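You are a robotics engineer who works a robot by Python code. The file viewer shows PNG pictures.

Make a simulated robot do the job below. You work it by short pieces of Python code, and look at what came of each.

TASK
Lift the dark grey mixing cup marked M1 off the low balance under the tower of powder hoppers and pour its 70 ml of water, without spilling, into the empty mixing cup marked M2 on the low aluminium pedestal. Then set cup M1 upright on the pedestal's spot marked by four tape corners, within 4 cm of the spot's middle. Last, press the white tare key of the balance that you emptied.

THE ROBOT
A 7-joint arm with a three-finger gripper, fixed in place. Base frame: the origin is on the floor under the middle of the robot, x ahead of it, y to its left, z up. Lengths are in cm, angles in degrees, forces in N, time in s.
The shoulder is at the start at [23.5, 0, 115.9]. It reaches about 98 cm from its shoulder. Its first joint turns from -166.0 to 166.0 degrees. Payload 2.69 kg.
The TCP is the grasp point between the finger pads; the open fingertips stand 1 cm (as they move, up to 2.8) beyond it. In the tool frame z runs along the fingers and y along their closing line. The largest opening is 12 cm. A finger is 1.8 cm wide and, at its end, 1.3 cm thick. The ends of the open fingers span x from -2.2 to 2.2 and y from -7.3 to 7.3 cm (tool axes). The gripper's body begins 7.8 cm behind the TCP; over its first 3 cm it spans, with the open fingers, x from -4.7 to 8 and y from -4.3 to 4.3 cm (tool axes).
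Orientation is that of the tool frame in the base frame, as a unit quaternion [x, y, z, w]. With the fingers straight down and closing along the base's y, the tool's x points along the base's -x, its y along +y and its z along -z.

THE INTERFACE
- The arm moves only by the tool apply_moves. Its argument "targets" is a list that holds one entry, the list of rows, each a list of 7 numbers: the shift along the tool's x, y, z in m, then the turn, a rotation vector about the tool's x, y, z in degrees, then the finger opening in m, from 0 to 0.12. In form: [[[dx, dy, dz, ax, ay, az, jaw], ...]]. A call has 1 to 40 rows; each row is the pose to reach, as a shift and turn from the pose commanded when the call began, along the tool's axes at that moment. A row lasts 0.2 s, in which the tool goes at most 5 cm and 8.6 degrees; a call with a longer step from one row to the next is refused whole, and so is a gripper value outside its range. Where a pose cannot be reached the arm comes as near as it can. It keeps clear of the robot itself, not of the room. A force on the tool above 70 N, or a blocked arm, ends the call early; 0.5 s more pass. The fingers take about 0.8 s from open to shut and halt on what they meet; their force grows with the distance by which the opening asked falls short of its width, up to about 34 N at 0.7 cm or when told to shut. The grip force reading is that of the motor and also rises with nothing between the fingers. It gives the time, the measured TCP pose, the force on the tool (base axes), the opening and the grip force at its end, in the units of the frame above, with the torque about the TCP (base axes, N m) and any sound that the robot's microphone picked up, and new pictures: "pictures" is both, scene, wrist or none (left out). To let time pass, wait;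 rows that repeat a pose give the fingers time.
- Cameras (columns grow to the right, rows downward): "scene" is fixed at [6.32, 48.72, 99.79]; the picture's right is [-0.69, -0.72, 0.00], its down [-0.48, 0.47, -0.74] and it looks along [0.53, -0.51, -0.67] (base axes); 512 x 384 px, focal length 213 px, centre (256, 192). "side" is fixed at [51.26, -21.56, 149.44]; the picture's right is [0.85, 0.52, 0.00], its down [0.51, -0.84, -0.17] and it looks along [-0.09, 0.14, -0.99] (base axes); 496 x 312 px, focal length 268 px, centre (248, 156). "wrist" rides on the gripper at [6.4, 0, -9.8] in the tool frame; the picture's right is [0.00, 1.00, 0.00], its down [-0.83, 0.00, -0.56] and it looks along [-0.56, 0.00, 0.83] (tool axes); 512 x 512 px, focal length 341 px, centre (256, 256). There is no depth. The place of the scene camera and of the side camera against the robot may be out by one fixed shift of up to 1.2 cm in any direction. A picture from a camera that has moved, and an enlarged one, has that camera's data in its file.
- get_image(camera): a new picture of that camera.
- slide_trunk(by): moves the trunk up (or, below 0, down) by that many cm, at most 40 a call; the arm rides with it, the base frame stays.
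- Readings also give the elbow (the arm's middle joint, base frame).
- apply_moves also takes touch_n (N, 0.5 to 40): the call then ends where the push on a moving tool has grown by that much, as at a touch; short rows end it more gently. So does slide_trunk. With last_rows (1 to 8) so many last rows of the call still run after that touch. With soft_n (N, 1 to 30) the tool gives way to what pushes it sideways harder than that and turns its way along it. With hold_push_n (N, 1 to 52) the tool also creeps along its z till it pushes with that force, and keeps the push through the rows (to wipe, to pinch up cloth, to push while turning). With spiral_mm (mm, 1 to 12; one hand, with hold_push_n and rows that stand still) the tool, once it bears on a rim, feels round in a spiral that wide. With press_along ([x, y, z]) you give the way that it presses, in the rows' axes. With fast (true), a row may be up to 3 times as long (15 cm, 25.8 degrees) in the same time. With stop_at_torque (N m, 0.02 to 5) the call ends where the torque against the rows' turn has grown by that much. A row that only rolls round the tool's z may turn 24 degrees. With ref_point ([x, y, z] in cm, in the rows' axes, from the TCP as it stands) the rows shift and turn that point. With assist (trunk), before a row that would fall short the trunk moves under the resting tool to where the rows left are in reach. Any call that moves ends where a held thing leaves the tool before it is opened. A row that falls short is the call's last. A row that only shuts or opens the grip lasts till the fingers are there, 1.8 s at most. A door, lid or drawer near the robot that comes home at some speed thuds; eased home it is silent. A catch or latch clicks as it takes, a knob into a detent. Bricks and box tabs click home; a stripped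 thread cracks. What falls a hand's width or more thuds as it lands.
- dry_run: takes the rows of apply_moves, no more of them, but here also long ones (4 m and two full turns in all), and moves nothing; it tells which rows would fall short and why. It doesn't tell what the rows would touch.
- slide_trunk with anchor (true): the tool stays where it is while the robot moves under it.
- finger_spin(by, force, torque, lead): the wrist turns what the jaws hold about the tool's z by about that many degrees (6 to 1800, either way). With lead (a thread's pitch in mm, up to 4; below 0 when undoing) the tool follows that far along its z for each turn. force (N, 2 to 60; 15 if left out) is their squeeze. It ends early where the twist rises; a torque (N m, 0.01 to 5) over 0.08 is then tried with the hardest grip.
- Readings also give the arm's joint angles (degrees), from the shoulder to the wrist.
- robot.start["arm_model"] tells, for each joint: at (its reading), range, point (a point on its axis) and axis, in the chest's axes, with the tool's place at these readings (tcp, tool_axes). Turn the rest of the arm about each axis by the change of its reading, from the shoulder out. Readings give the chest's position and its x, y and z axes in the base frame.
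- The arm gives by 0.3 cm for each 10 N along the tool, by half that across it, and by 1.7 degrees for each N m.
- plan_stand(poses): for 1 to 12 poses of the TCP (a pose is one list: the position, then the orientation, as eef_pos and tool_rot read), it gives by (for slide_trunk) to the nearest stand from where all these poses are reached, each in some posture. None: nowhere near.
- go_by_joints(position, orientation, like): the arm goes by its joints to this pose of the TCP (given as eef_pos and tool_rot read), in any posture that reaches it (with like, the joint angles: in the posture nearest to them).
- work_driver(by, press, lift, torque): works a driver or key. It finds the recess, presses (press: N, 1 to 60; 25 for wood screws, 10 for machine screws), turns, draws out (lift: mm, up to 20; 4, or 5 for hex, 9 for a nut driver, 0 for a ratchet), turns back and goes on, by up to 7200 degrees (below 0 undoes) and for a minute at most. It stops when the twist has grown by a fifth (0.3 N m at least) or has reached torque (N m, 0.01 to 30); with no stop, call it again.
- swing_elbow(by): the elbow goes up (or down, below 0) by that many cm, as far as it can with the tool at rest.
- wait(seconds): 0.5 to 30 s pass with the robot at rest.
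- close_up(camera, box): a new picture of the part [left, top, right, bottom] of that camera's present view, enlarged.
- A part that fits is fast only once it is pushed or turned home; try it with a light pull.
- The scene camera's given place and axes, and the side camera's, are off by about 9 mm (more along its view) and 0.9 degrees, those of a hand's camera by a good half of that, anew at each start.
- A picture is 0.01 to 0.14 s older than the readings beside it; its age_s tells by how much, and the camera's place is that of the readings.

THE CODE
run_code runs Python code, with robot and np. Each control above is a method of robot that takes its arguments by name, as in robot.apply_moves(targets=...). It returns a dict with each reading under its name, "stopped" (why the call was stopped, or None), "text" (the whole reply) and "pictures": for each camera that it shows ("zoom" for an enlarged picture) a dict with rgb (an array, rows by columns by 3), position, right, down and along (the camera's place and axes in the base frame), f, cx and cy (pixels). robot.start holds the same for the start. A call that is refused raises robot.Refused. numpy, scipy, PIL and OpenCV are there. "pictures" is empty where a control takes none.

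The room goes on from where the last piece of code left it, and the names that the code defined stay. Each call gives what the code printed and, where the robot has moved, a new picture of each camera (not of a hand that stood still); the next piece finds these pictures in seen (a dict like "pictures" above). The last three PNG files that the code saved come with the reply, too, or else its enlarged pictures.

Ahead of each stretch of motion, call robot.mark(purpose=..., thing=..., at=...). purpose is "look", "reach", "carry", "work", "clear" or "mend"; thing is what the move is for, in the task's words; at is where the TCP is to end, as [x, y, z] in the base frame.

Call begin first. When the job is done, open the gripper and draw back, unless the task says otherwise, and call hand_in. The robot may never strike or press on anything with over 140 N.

Request:
begin()

```text
The code runs in /workdir/runs/start0.
t: 0.0
eef_pos: [31.19, 29.61, 63.72]
tool_rot: [0.001, 1.0, -0.002, 0.0]
force: [0.7, -0.3, 0.7]
moment: [-0.01, 0.01, 0.01]
opening: 12.0
grasp_force: 0.1
joint angles: [-85.2, 77.0, -8.6, 124.1, -22.4, -22.5, 104.0]
elbow: [27.34, 38.85, 120.87]
trunk travel left (down, up): [-45.5, 13.1]
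chest position: [23.46, 0.23, 115.75]
chest axes: [[1.0, 0.0, -0.0004], [0.0, 1.0, -0.0012], [0.0004, 0.0012, 1.0]]
at 0 s; pictures: scene, wrist, side
```

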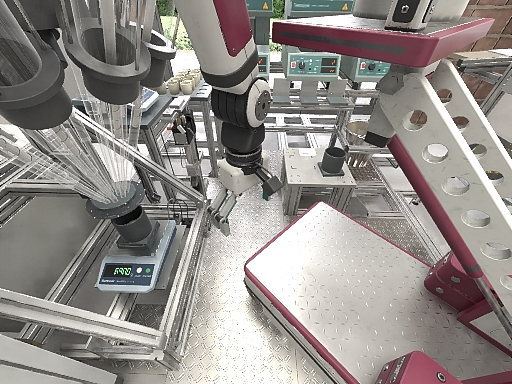

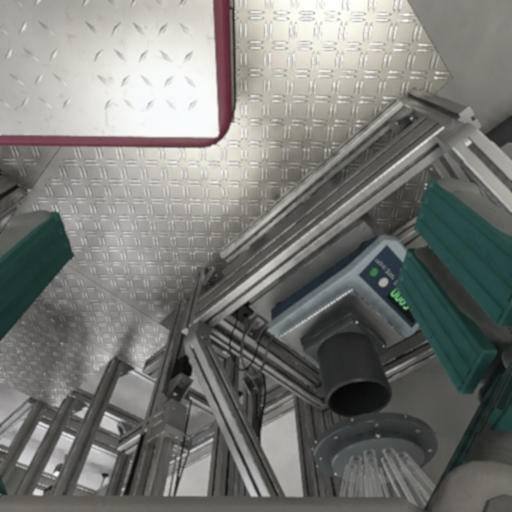

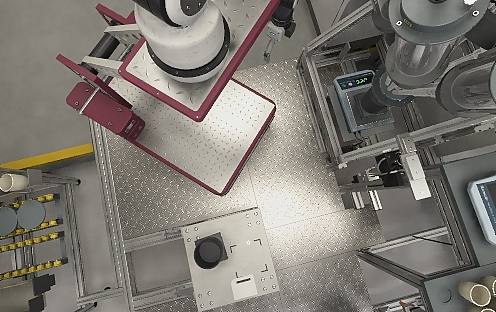

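```python
from PIL import Image
import json
print(robot.start.keys())
print(robot.start["text"])
print(robot.start["arm_model"])
for k,p in robot.start["pictures"].items():
    print(k,{a:(b if a!='rgb' else b.shape) for a,b in p.items()})
Z={}
def zoom(cam,box,name):
    r=robot.close_up(camera=cam,box=box)
    p=r['pictures']['zoom']
    Z[name]=p
    Image.fromarray(p['rgb']).save(name+'.png')
    print(name,{a:(b if a!='rgb' else b.shape) for a,b in p.items()})
    return p
zoom('scene',[70,170,200,300],'sc_bal')
zoom('side',[320,45,430,145],'sd_bal')
zoom('wrist',[250,220,460,500],'wr_bal')
```

```text
dict_keys(['stopped', 'text', 't', 'eef_pos', 'tool_rot', 'force', 'moment', 'opening', 'grasp_force', 'joint angles', 'elbow', 'trunk travel left (down, up)', 'chest position', 'chest axes', 'pictures', 'arm_model'])
t: 0.0
eef_pos: [31.19, 29.61, 63.72]
tool_rot: [0.001, 1.0, -0.002, 0.0]
force: [0.7, -0.3, 0.7]
moment: [-0.01, 0.01, 0.01]
opening: 12.0
grasp_force: 0.1
joint angles: [-85.2, 77.0, -8.6, 124.1, -22.4, -22.5, 104.0]
elbow: [27.34, 38.85, 120.87]
trunk travel left (down, up): [-45.5, 13.1]
chest position: [23.46, 0.23, 115.75]
chest axes: [[1.0, 0.0, -0.0004], [0.0, 1.0, -0.0012], [0.0004, 0.0012, 1.0]]
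{'at': [-85.18, 76.99, -8.58, 124.12, -22.37, -22.49, 104.05], 'range': [[-164.0, 164.0], [-84.0, 118.0], [-147.0, 147.0], [2.0, 147.0], [-164.0, 164.0], [-115.0, 115.0], [-172.0, 172.0]], 'point': [[-0.04, -0.12, -15.65], [-0.05, -0.14, 0.13], [0.91, 11.28, 2.8], [3.81, 38.74, 5.3], [5.47, 38.17, -6.35], [7.67, 29.42, -28.21], [7.67, 29.42, -35.21]], 'axis': [[0.0004, 0.0012, -1.0], [-0.9965, 0.0841, -0.0003], [0.0818, 0.9706, 0.2263], [-0.9824, 0.1168, -0.1457], [0.093, -0.3702, -0.9243], [-0.9701, -0.2428, -0.0004], [0.0002, 0.0009, -1.0]], 'slides': [False, False, False, False, False, False, False], 'tcp': [7.67, 29.44, -51.75], 'tool_axes': [[-1.0, -0.0001, -0.0002], [-0.0001, 1.0, 0.0009], [0.0002, 0.0009, -1.0]]}
scene {'position': array([ 6.32, 48.72, 99.79]), 'right': array([-0.6936, -0.7203,  0.    ]), 'down': array([-0.4841,  0.4661, -0.7405]), 'along': array([ 0.5334, -0.5137, -0.672 ]), 'f': 213.4, 'cx': 256.0, 'cy': 192.0, 'age_s': 0.122, 'rgb': (384, 512, 3)}
wrist {'position': array([24.79, 29.52, 73.71]), 'right': array([-0.0034,  1.    , -0.0023]), 'down': array([0.8318, 0.0041, 0.555 ]), 'along': array([ 0.555 ,  0.    , -0.8318]), 'f': 341.1, 'cx': 256.0, 'cy': 256.0, 'age_s': 0.126, 'rgb': (512, 512, 3)}
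side {'position': array([ 51.26, -21.56, 149.44]), 'right': array([0.8546, 0.5192, 0.    ]), 'down': array([ 0.5119, -0.8425, -0.1679]), 'along': array([-0.0872,  0.1435, -0.9858]), 'f': 268.5, 'cx': 248.0, 'cy': 156.0, 'age_s': 0.128, 'rgb': (312, 496, 3)}
sc_bal {'position': array([ 6.32, 48.72, 99.79]), 'right': array([-0.6936, -0.7203,  0.    ]), 'down': array([-0.4841,  0.4661, -0.7405]), 'along': array([ 0.5334, -0.5137, -0.672 ]), 'f': 630.4, 'cx': 613.4, 'cy': 65.0, 'age_s': 0.122, 'rgb': (384, 512, 3)}
sd_bal {'position': array([ 51.26, -21.56, 149.44]), 'right': array([0.8546, 0.5192, 0.    ]), 'down': array([ 0.5119, -0.8425, -0.1679]), 'along': array([-0.0872,  0.1435, -0.9858]), 'f': 837.6, 'cx': -148.2, 'cy': 346.3, 'age_s': 0.128, 'rgb': (312, 496, 3)}
wr_bal {'position': array([24.79, 29.52, 73.71]), 'right': array([-0.0034,  1.    , -0.0023]), 'down': array([0.8318, 0.0041, 0.555 ]), 'along': array([ 0.555 ,  0.    , -0.8318]), 'f': 623.8, 'cx': 75.0, 'cy': 65.8, 'age_s': 0.126, 'rgb': (512, 512, 3)}
at 0 s; pictures: sc_bal.png, sd_bal.png, wr_bal.png
```

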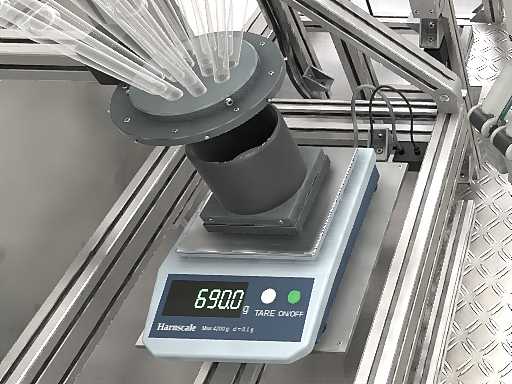

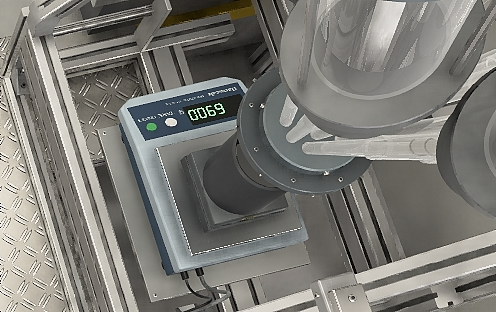

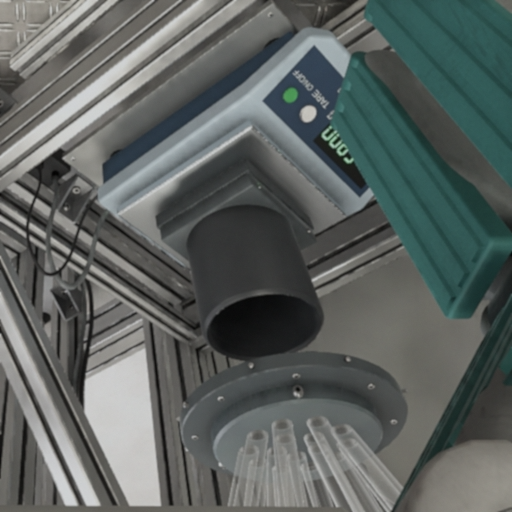

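```python
zoom('scene',[270,130,370,215],'sc_ped')
zoom('side',[170,200,290,312],'sd_ped')
zoom('scene',[0,80,300,384],'sc_frame')
```

```text
sc_ped {'position': array([ 6.32, 48.72, 99.79]), 'right': array([-0.6936, -0.7203,  0.    ]), 'down': array([-0.4841,  0.4661, -0.7405]), 'along': array([ 0.5334, -0.5137, -0.672 ]), 'f': 964.2, 'cx': -33.1, 'cy': 280.1, 'age_s': 0.122, 'rgb': (384, 512, 3)}
sd_ped {'position': array([ 51.26, -21.56, 149.44]), 'right': array([0.8546, 0.5192, 0.    ]), 'down': array([ 0.5119, -0.8425, -0.1679]), 'along': array([-0.0872,  0.1435, -0.9858]), 'f': 747.8, 'cx': 298.1, 'cy': -122.6, 'age_s': 0.128, 'rgb': (312, 496, 3)}
sc_frame {'position': array([ 6.32, 48.72, 99.79]), 'right': array([-0.6936, -0.7203,  0.    ]), 'down': array([-0.4841,  0.4661, -0.7405]), 'along': array([ 0.5334, -0.5137, -0.672 ]), 'f': 269.6, 'cx': 323.4, 'cy': 141.5, 'age_s': 0.122, 'rgb': (384, 512, 3)}
at 0 s; pictures: sc_ped.png, sd_ped.png, sc_frame.png
```

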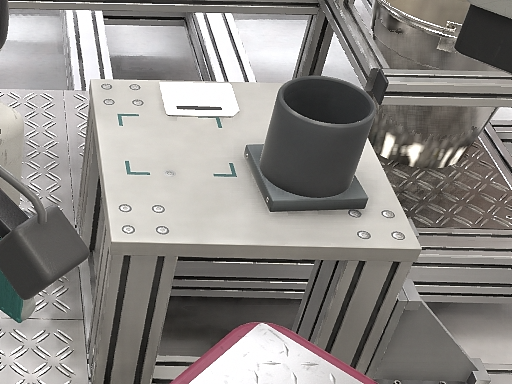

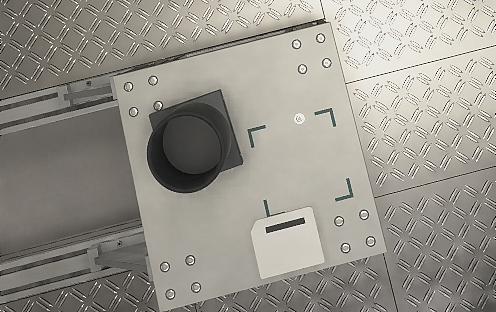

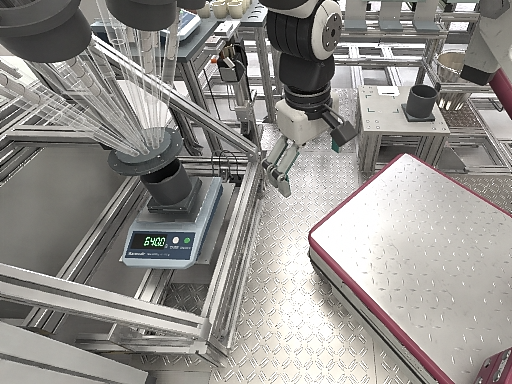

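```python
def ray(p,u,v):
    d=np.array(p['along'])+np.array(p['right'])*(u-p['cx'])/p['f']+np.array(p['down'])*(v-p['cy'])/p['f']
    return np.array(p['position'],float),d/np.linalg.norm(d)
def proj(p,X):
    X=np.array(X,float)-np.array(p['position'])
    z=X@np.array(p['along'])
    return np.stack([p['cx']+p['f']*(X@np.array(p['right']))/z,p['cy']+p['f']*(X@np.array(p['down']))/z],-1)
def tri(*obs):
    A=np.zeros((3,3));b=np.zeros(3);rs=[]
    for n,u,v in obs:
        o,d=ray(Z[n],u,v);M=np.eye(3)-np.outer(d,d);A+=M;b+=M@o;rs.append((o,M))
    X=np.linalg.solve(A,b)
    return X.round(2),[round(float(np.linalg.norm(M@(X-o))),2) for o,M in rs]
def onz(n,u,v,z):
    o,d=ray(Z[n],u,v);return (o+d*(z-o[2])/d[2]).round(2)
def zoom(cam,box,name,s=2):
    r=robot.close_up(camera=cam,box=box)
    p=dict(r['pictures']['zoom'])
    im=Image.fromarray(p['rgb']); im=im.resize((im.width*s,im.height*s),Image.LANCZOS)
    p['rgb']=np.array(im);p['f']*=s;p['cx']*=s;p['cy']*=s
    Z[name]=p
    im.save(name+'.png')
    return p
for k,p in robot.start['pictures'].items(): Z[k+'0']=p
zoom('scene',[80,180,200,300],'sc_b2')
zoom('side',[325,60,425,140],'sd_b2')
zoom('wrist',[260,230,450,490],'wr_b2')
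```

```text
at 0 s; pictures: sc_b2.png, sd_b2.png, wr_b2.png
```

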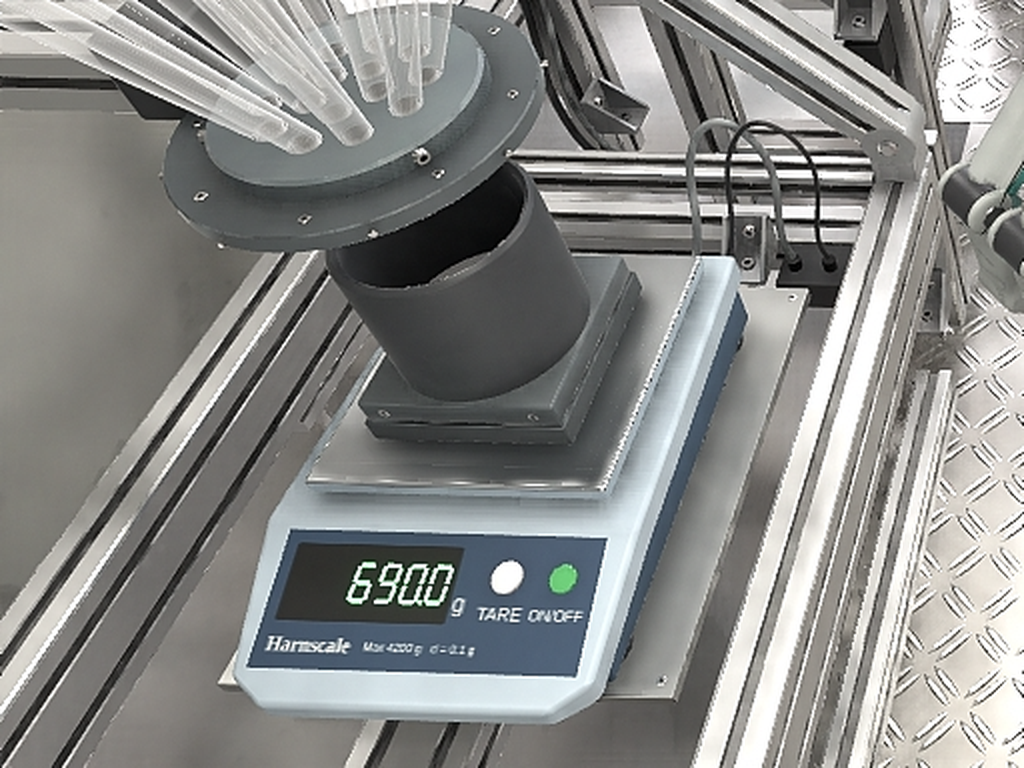

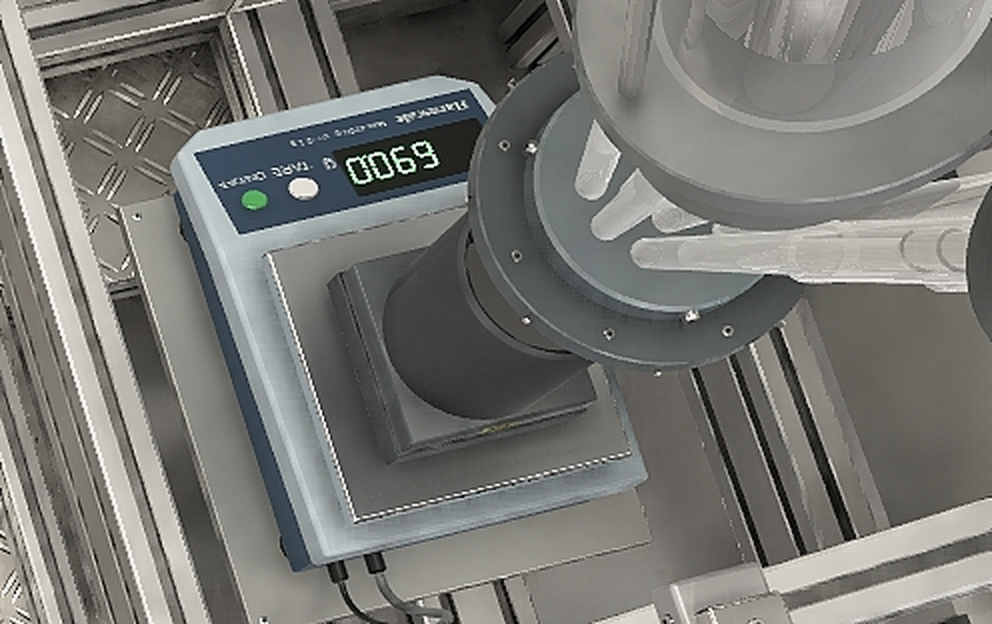

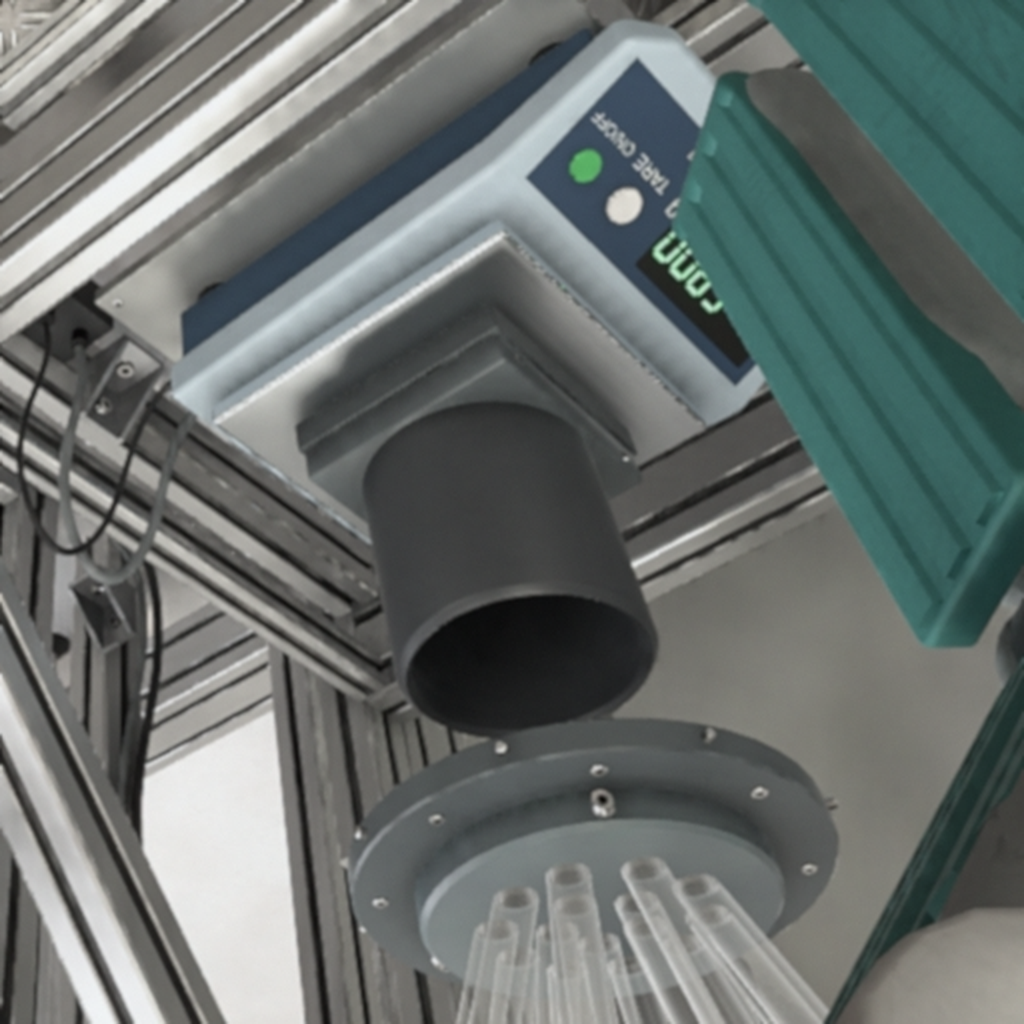

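```python
P={}
P['tare']=[('sc_b2',507,577),('sd_b2',303,188),('wr_b2',624,206)]
P['onoff']=[('sc_b2',563,579),('sd_b2',254,200),('wr_b2',586,166)]
P['panFR']=[('sc_b2',606,489),('sd_b2',268,255),('wr_b2',505,231)]
P['panFL']=[('sc_b2',307,482),('wr_b2',706,427)]
P['panBR']=[('sc_b2',700,257),('sd_b2',355,522),('wr_b2',215,421)]
P['panelTR']=[('sc_b2',607,539),('sd_b2',240,235),('wr_b2',527,178)]
P['panelBR']=[('sc_b2',578,677),('sd_b2',193,151),('wr_b2',637,58)]
P['panelTL']=[('sc_b2',290,529),('wr_b2',737,385)]
P['footFR']=[('sc_b2',563,412),('sd_b2',356,265),('wr_b2',505,355)]
P['footFL']=[('sc_b2',360,402),('wr_b2',640,478)]
P['footBR']=[('sc_b2',624,258),('sd_b2',414,444),('wr_b2',309,473)]
P['screwFR']=[('sc_b2',663,681),('sd_b2',137,216)]
P['screwBR']=[('sc_b2',792,297),('sd_b2',264,620),('wr_b2',118,303)]
P['knob']=[('sc_b2',421,157),('wr_b2',602,802)]
for k,v in P.items():
    print(k,tri(*v), [tri(v[i],v[j])[0].tolist() for i in range(len(v)) for j in range(i)] if len(v)>2 else '')
zoom('scene',[280,135,362,197],'sc_p2')
zoom('side',[170,200,290,312],'sd_p2')
zoom('side',[280,0,496,220],'sd_f2')
```

```text
tare (array([64.38, 53.12, 24.55]), [0.6, 0.57, 0.89]) [[64.46, 52.9, 25.51], [63.72, 52.75, 25.07], [64.76, 54.07, 22.97]]
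onoff (array([62.07, 50.85, 24.51]), [0.59, 0.57, 0.88]) [[62.19, 50.64, 25.41], [61.22, 50.45, 25.31], [62.45, 51.8, 22.89]]
panFR (array([64.19, 46.76, 26.76]), [0.72, 0.65, 0.97]) [[64.32, 46.45, 27.72], [62.56, 46.27, 28.38], [64.73, 47.84, 24.94]]
panFL (array([76.45, 58.91, 26.9 ]), [0.77, 0.77]) 
panBR (array([76.68, 34.23, 26.84]), [0.82, 0.7, 1.07]) [[76.63, 34.02, 28.07], [75.65, 34.02, 27.51], [77.15, 34.89, 25.42]]
panelTR (array([62.32, 47.97, 25.12]), [0.6, 0.6, 0.87]) [[62.45, 47.75, 25.99], [61.2, 47.55, 26.23], [62.73, 48.9, 23.49]]
panelBR (array([57.25, 52.76, 22.72]), [0.48, 0.64, 0.8]) [[57.41, 52.6, 23.5], [56.46, 52.31, 23.52], [57.61, 53.77, 21.05]]
panelTL (array([75.35, 60.86, 25.19]), [0.85, 0.85]) 
footFR (array([68.49, 46.68, 30.2 ]), [0.81, 0.95, 0.9]) [[68.53, 46.37, 31.17], [66.51, 46.05, 31.8], [69.18, 47.82, 28.63]]
footFL (array([76.5 , 54.48, 30.31]), [0.9, 0.9]) 
footBR (array([76.74, 38.63, 30.22]), [0.87, 0.77, 1.14]) [[76.66, 38.36, 31.54], [75.84, 38.33, 30.69], [77.27, 39.43, 28.73]]
screwFR (array([56.63, 49.28, 19.07]), [0.32, 0.32]) 
screwBR (array([76.42, 29.33, 18.46]), [0.81, 0.7, 1.13]) [[76.44, 29.19, 19.72], [74.99, 29.25, 19.69], [76.84, 29.88, 16.92]]
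knob (array([70.67, 45.76, 49.26]), [0.79, 0.79])
at 0 s; pictures: sc_p2.png, sd_p2.png, sd_f2.png
```

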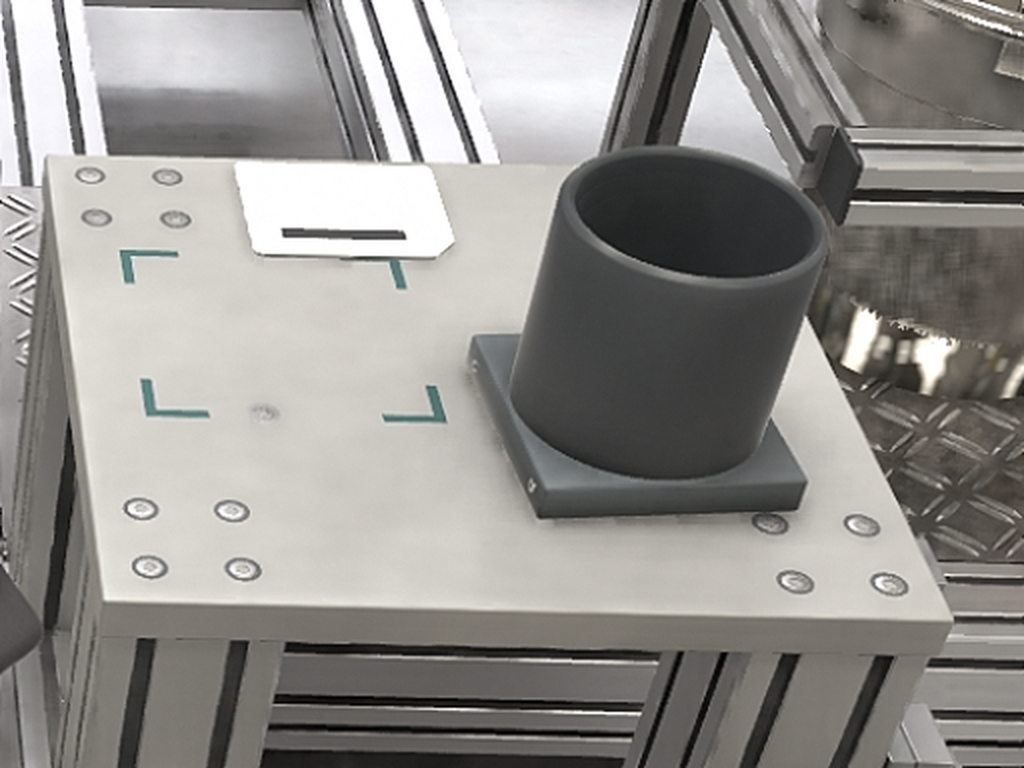

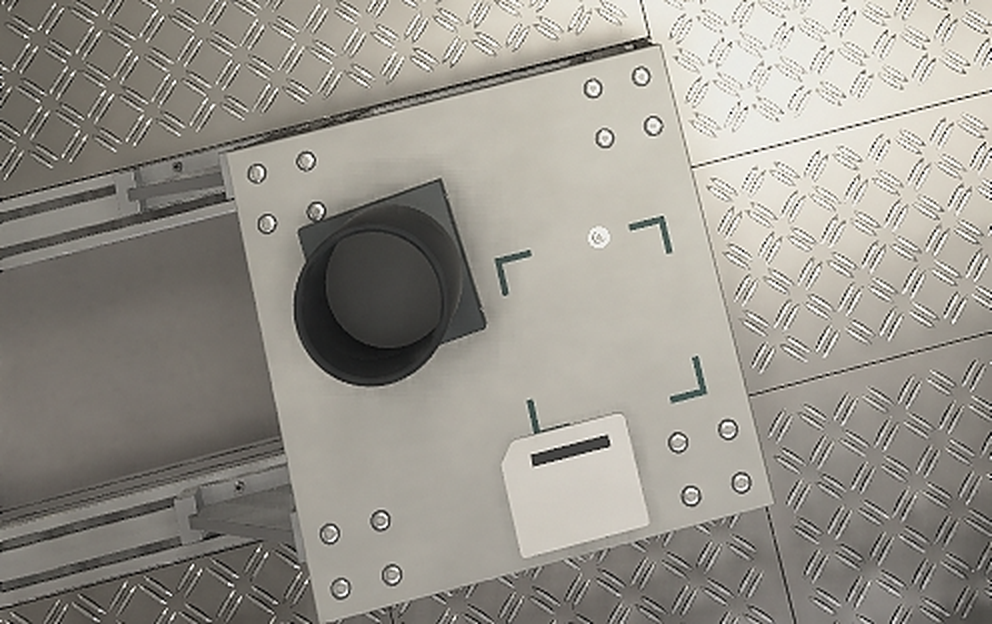

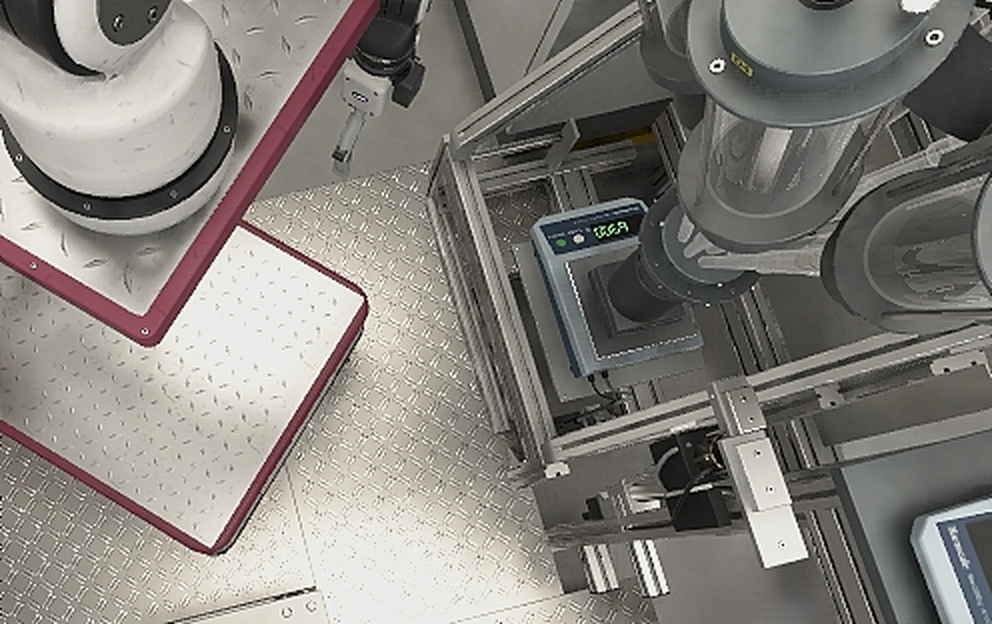

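```python
zoom('scene',[190,130,310,250],'sc_g')
zoom('side',[245,0,325,75],'sd_g')
zoom('wrist',[0,0,512,512],'wr_all')
```

```text
at 0 s; pictures: sc_g.png, sd_g.png, wr_all.png
```

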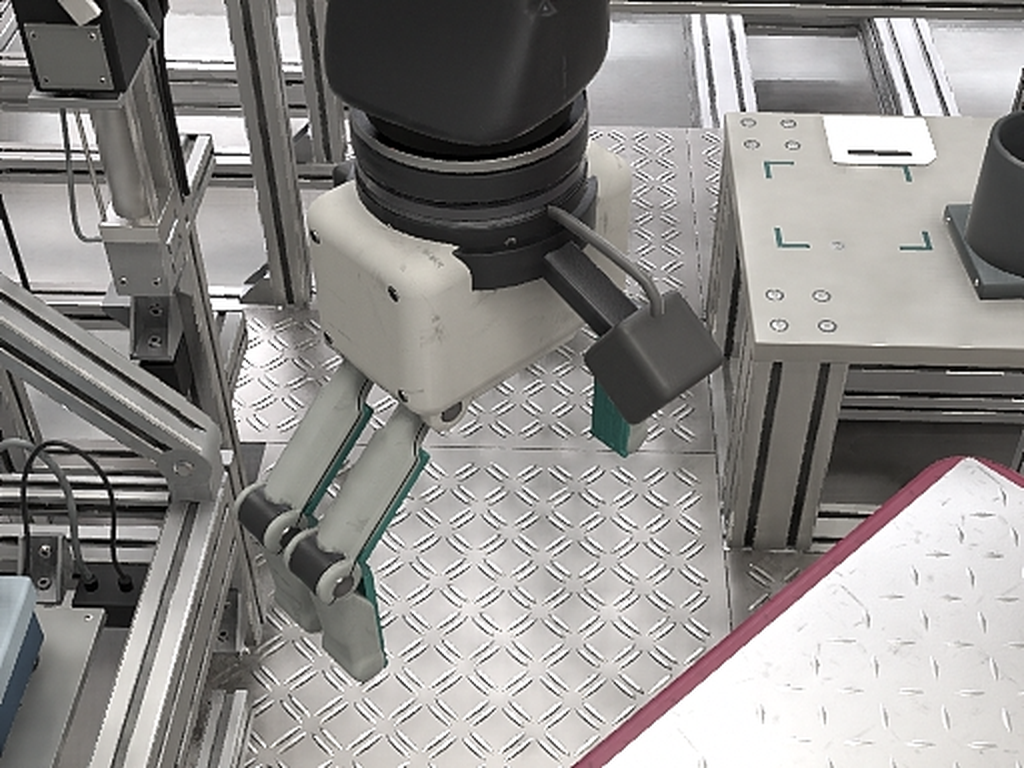

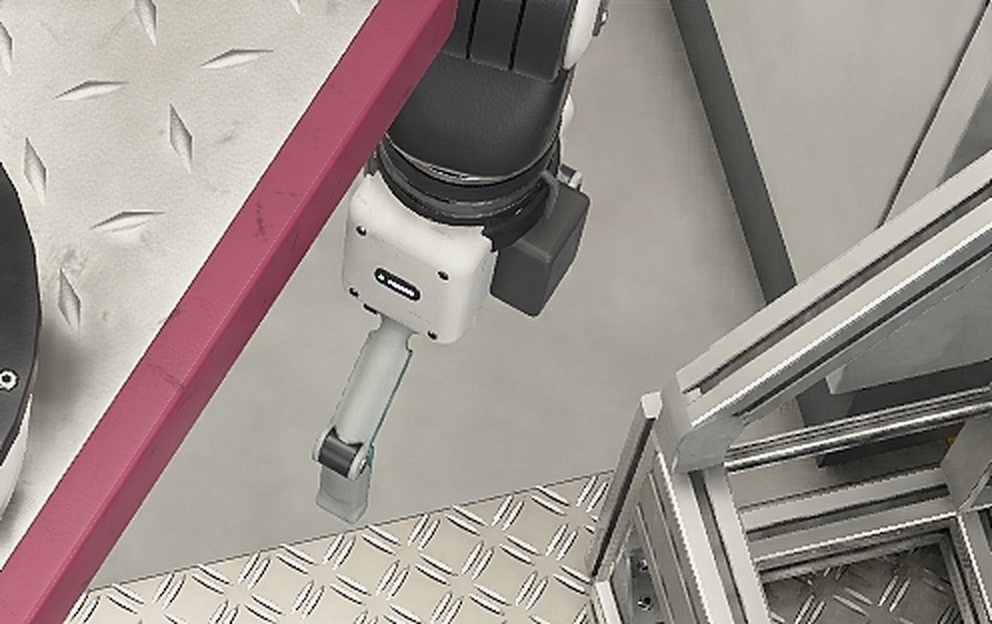

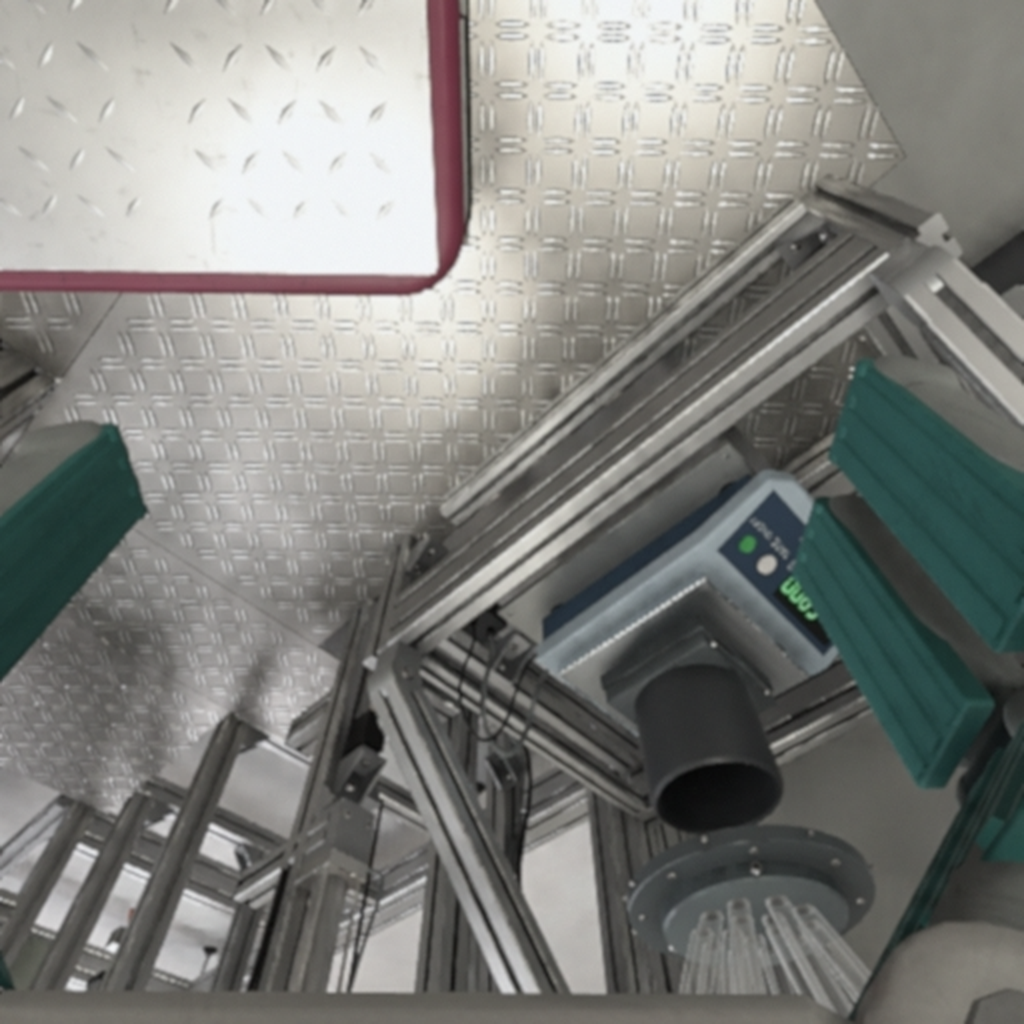

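```python
zoom('scene',[0,0,512,384],'sc_all',3)
zoom('side',[0,0,496,312],'sd_all',3)
zoom('scene',[0,0,300,225],'sc_up',2)
```

```text
at 0 s; pictures: sc_all.png, sd_all.png, sc_up.png
```

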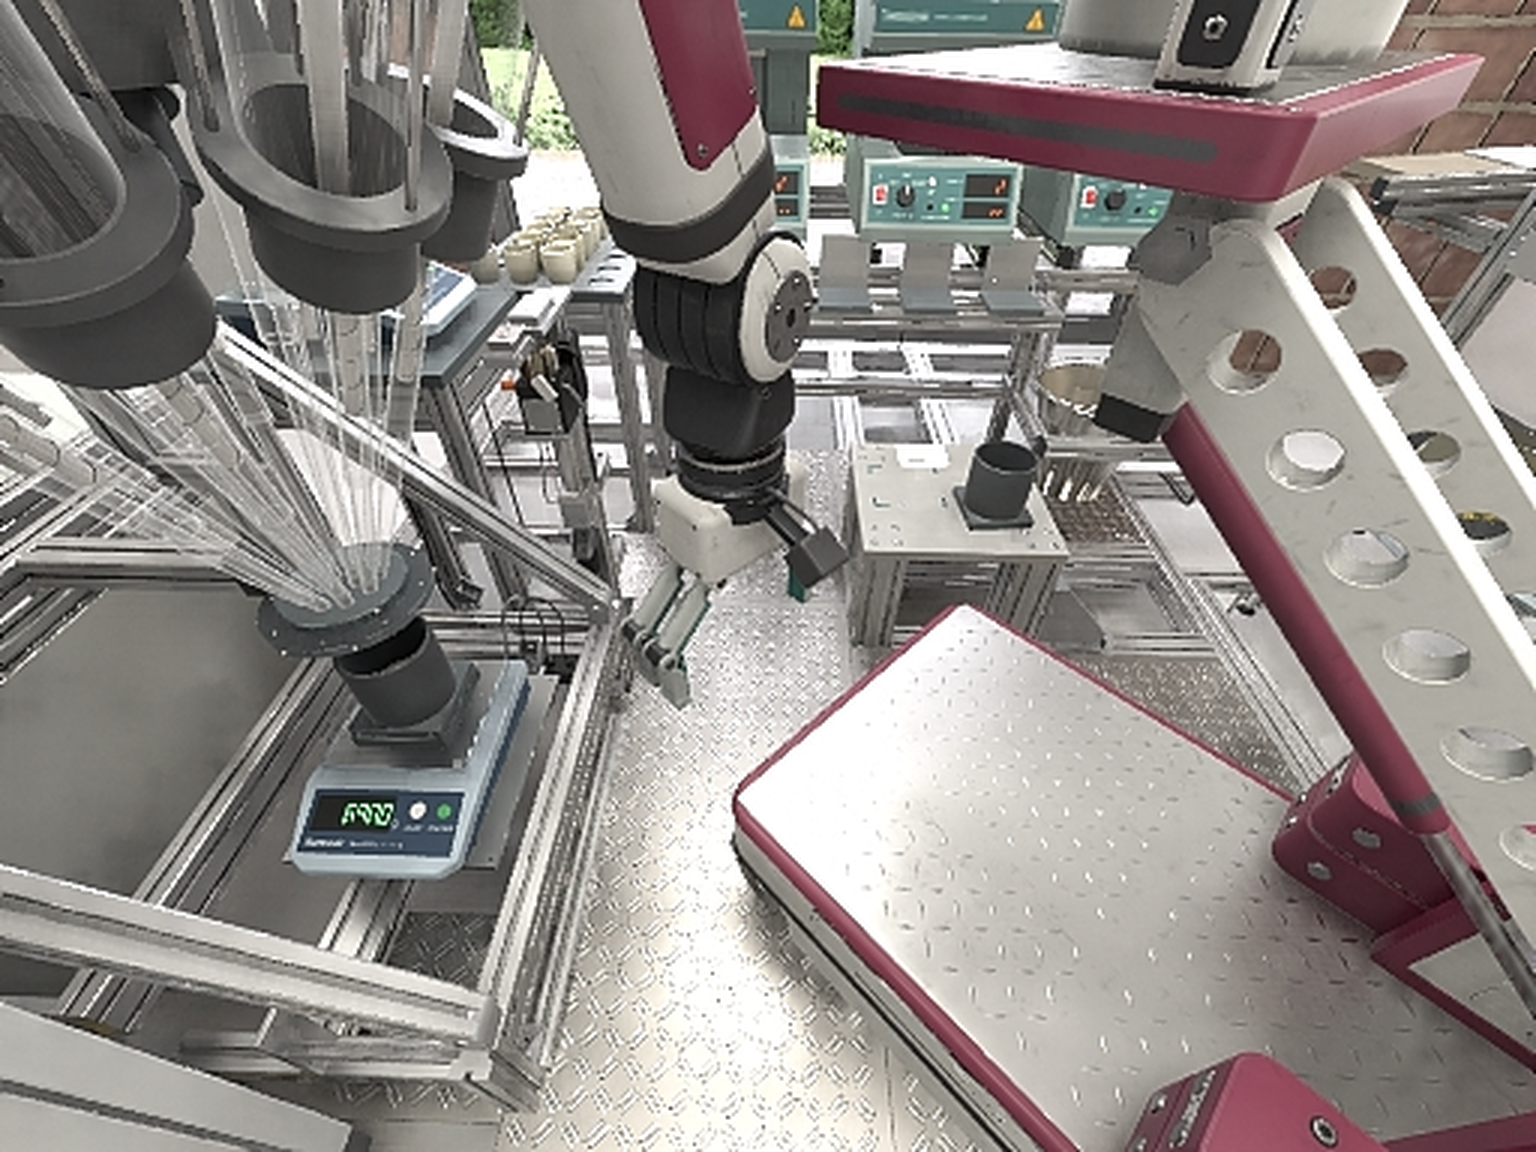

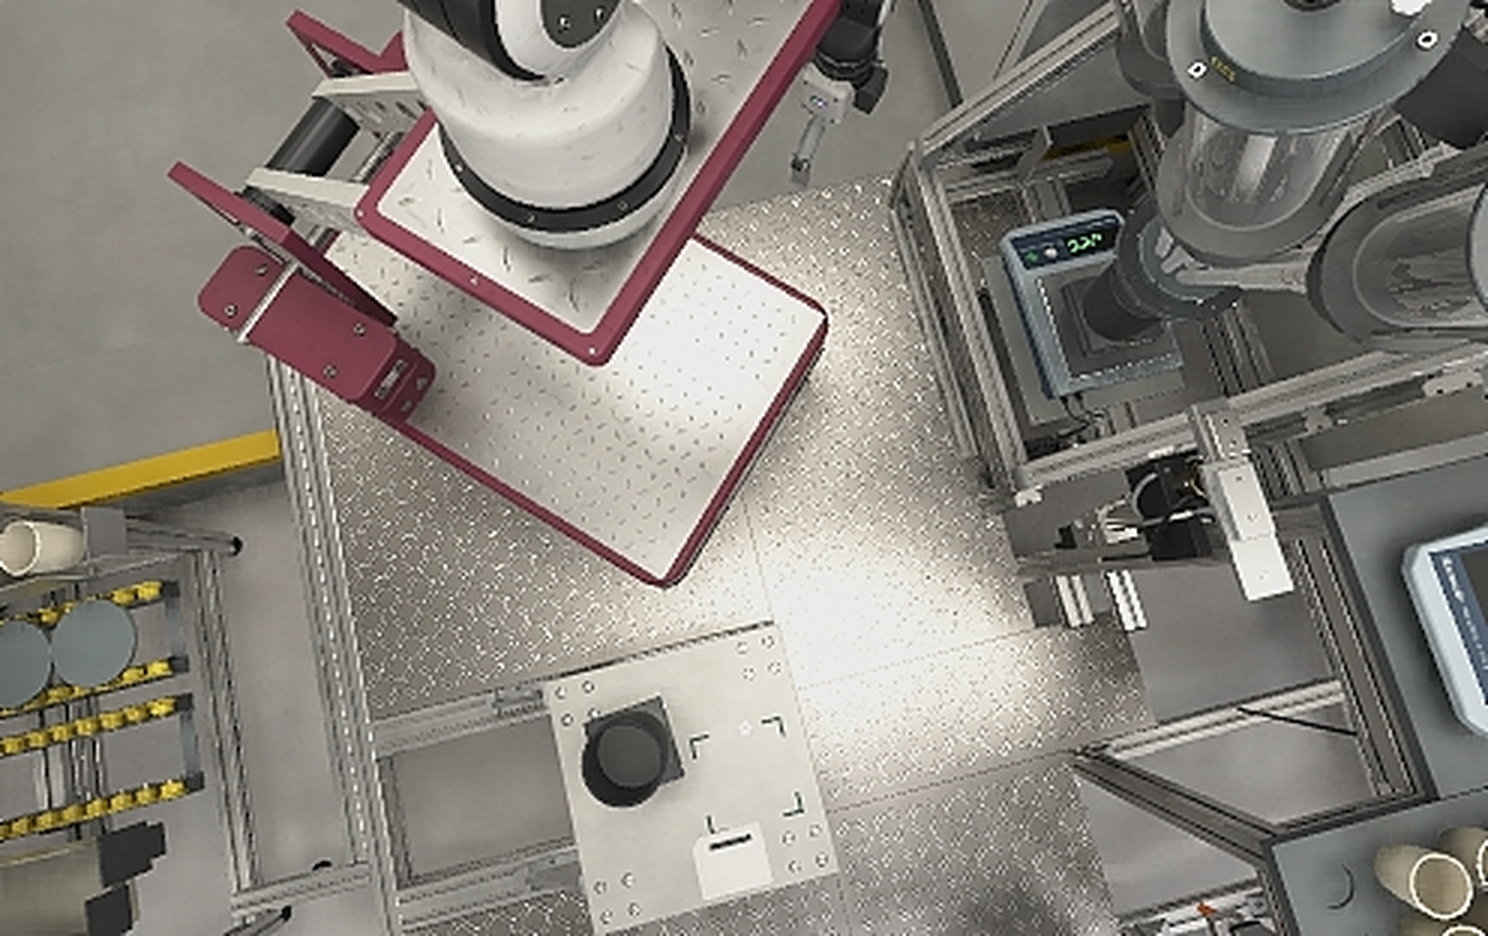

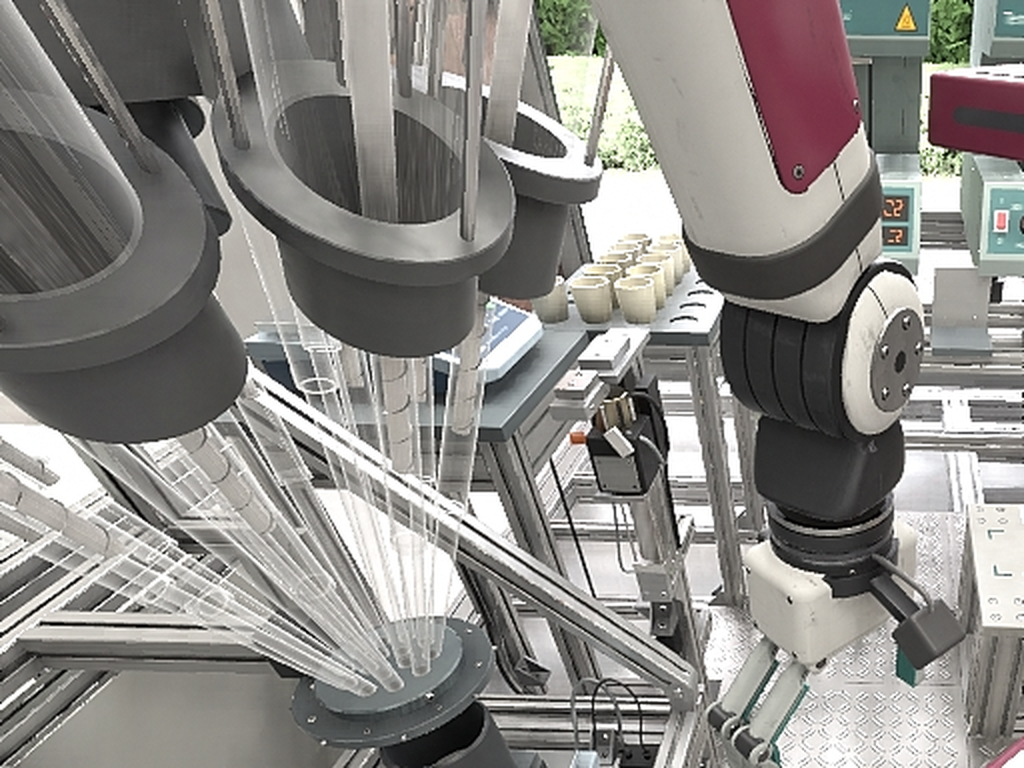

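```python
from scipy.spatial.transform import Rotation as Rot
from scipy.optimize import least_squares
R0=Rot.from_quat(robot.start['tool_rot']);p0=np.array(robot.start['eef_pos'])
for t in [[2.2,6,1],[0.4,6,1],[-0.4,6,1],[-2.2,6,1],[0.9,-6,1],[-0.9,-6,1],[0,-7.3,1]]:
    X=p0+R0.apply(t);print(t,proj(Z['wr_all'],X).round(),proj(Z['sc_g'],X).round(),proj(Z['sd_g'],X).round())
ped=[((149,566),(641,76)),((242,569),(593,88)),((141,508),(653,126)),((231,510),(605,138)),((888,584),(257,173)),((795,582),(306,161)),((861,525),(267,224)),((770,523),(316,211)),((90,175),(741,483)),((167,177),(691,496)),((96,217),(728,429)),((175,219),(678,442)),((263,412),(598,237)),((146,416),(664,216)),((447,422),(496,259)),((120,251),(707,394))]
for i,(a,b) in enumerate(ped):
    P['ped%d'%i]=[('sc_p2',)+a,('sd_p2',)+b]; print(i,tri(*P['ped%d'%i]))
zoom('scene',[230,190,340,300],'sc_base')
zoom('side',[200,80,330,215],'sd_base')
zoom('scene',[130,190,250,384],'sc_fr2')
```

```text
[2.2, 6, 1] [874. 359.] [354. 721.] [437. 247.]
[0.4, 6, 1] [845. 453.] [320. 687.] [473. 267.]
[-0.4, 6, 1] [833. 490.] [306. 673.] [490. 276.]
[-2.2, 6, 1] [809. 565.] [274. 641.] [526. 296.]
[0.9, -6, 1] [181. 425.] [590. 508.] [320. 482.]
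[-0.9, -6, 1] [206. 510.] [556. 483.] [357. 503.]
[0, -7.3, 1] [123. 469.] [598. 478.] [322. 517.]
0 (array([ 56.38, -24.5 ,  29.13]), [0.68, 0.68])
1 (array([ 53.61, -27.26,  29.03]), [0.7, 0.7])
2 (array([ 59.13, -27.31,  29.17]), [0.7, 0.7])
3 (array([ 56.38, -30.04,  29.12]), [0.72, 0.72])
4 (array([ 34.41, -46.47,  28.56]), [0.78, 0.78])
5 (array([ 37.19, -43.72,  28.6 ]), [0.79, 0.79])
6 (array([ 37.18, -49.28,  28.61]), [0.8, 0.8])
7 (array([ 39.94, -46.46,  28.7 ]), [0.79, 0.79])
8 (array([ 78.05, -46.27,  29.69]), [0.79, 0.79])
9 (array([ 75.31, -49.02,  29.6 ]), [0.81, 0.81])
10 (array([ 75.31, -43.49,  29.63]), [0.78, 0.78])
11 (array([ 72.56, -46.26,  29.55]), [0.79, 0.79])
12 (array([ 59.75, -36.68,  29.24]), [0.74, 0.74])
13 (array([ 63.3 , -32.72,  29.18]), [0.75, 0.75])
14 (array([ 53.77, -42.24,  29.01]), [0.85, 0.85])
15 (array([ 72.71, -42.2 ,  29.42]), [0.79, 0.79])
at 0 s; pictures: sc_base.png, sd_base.png, sc_fr2.png
```

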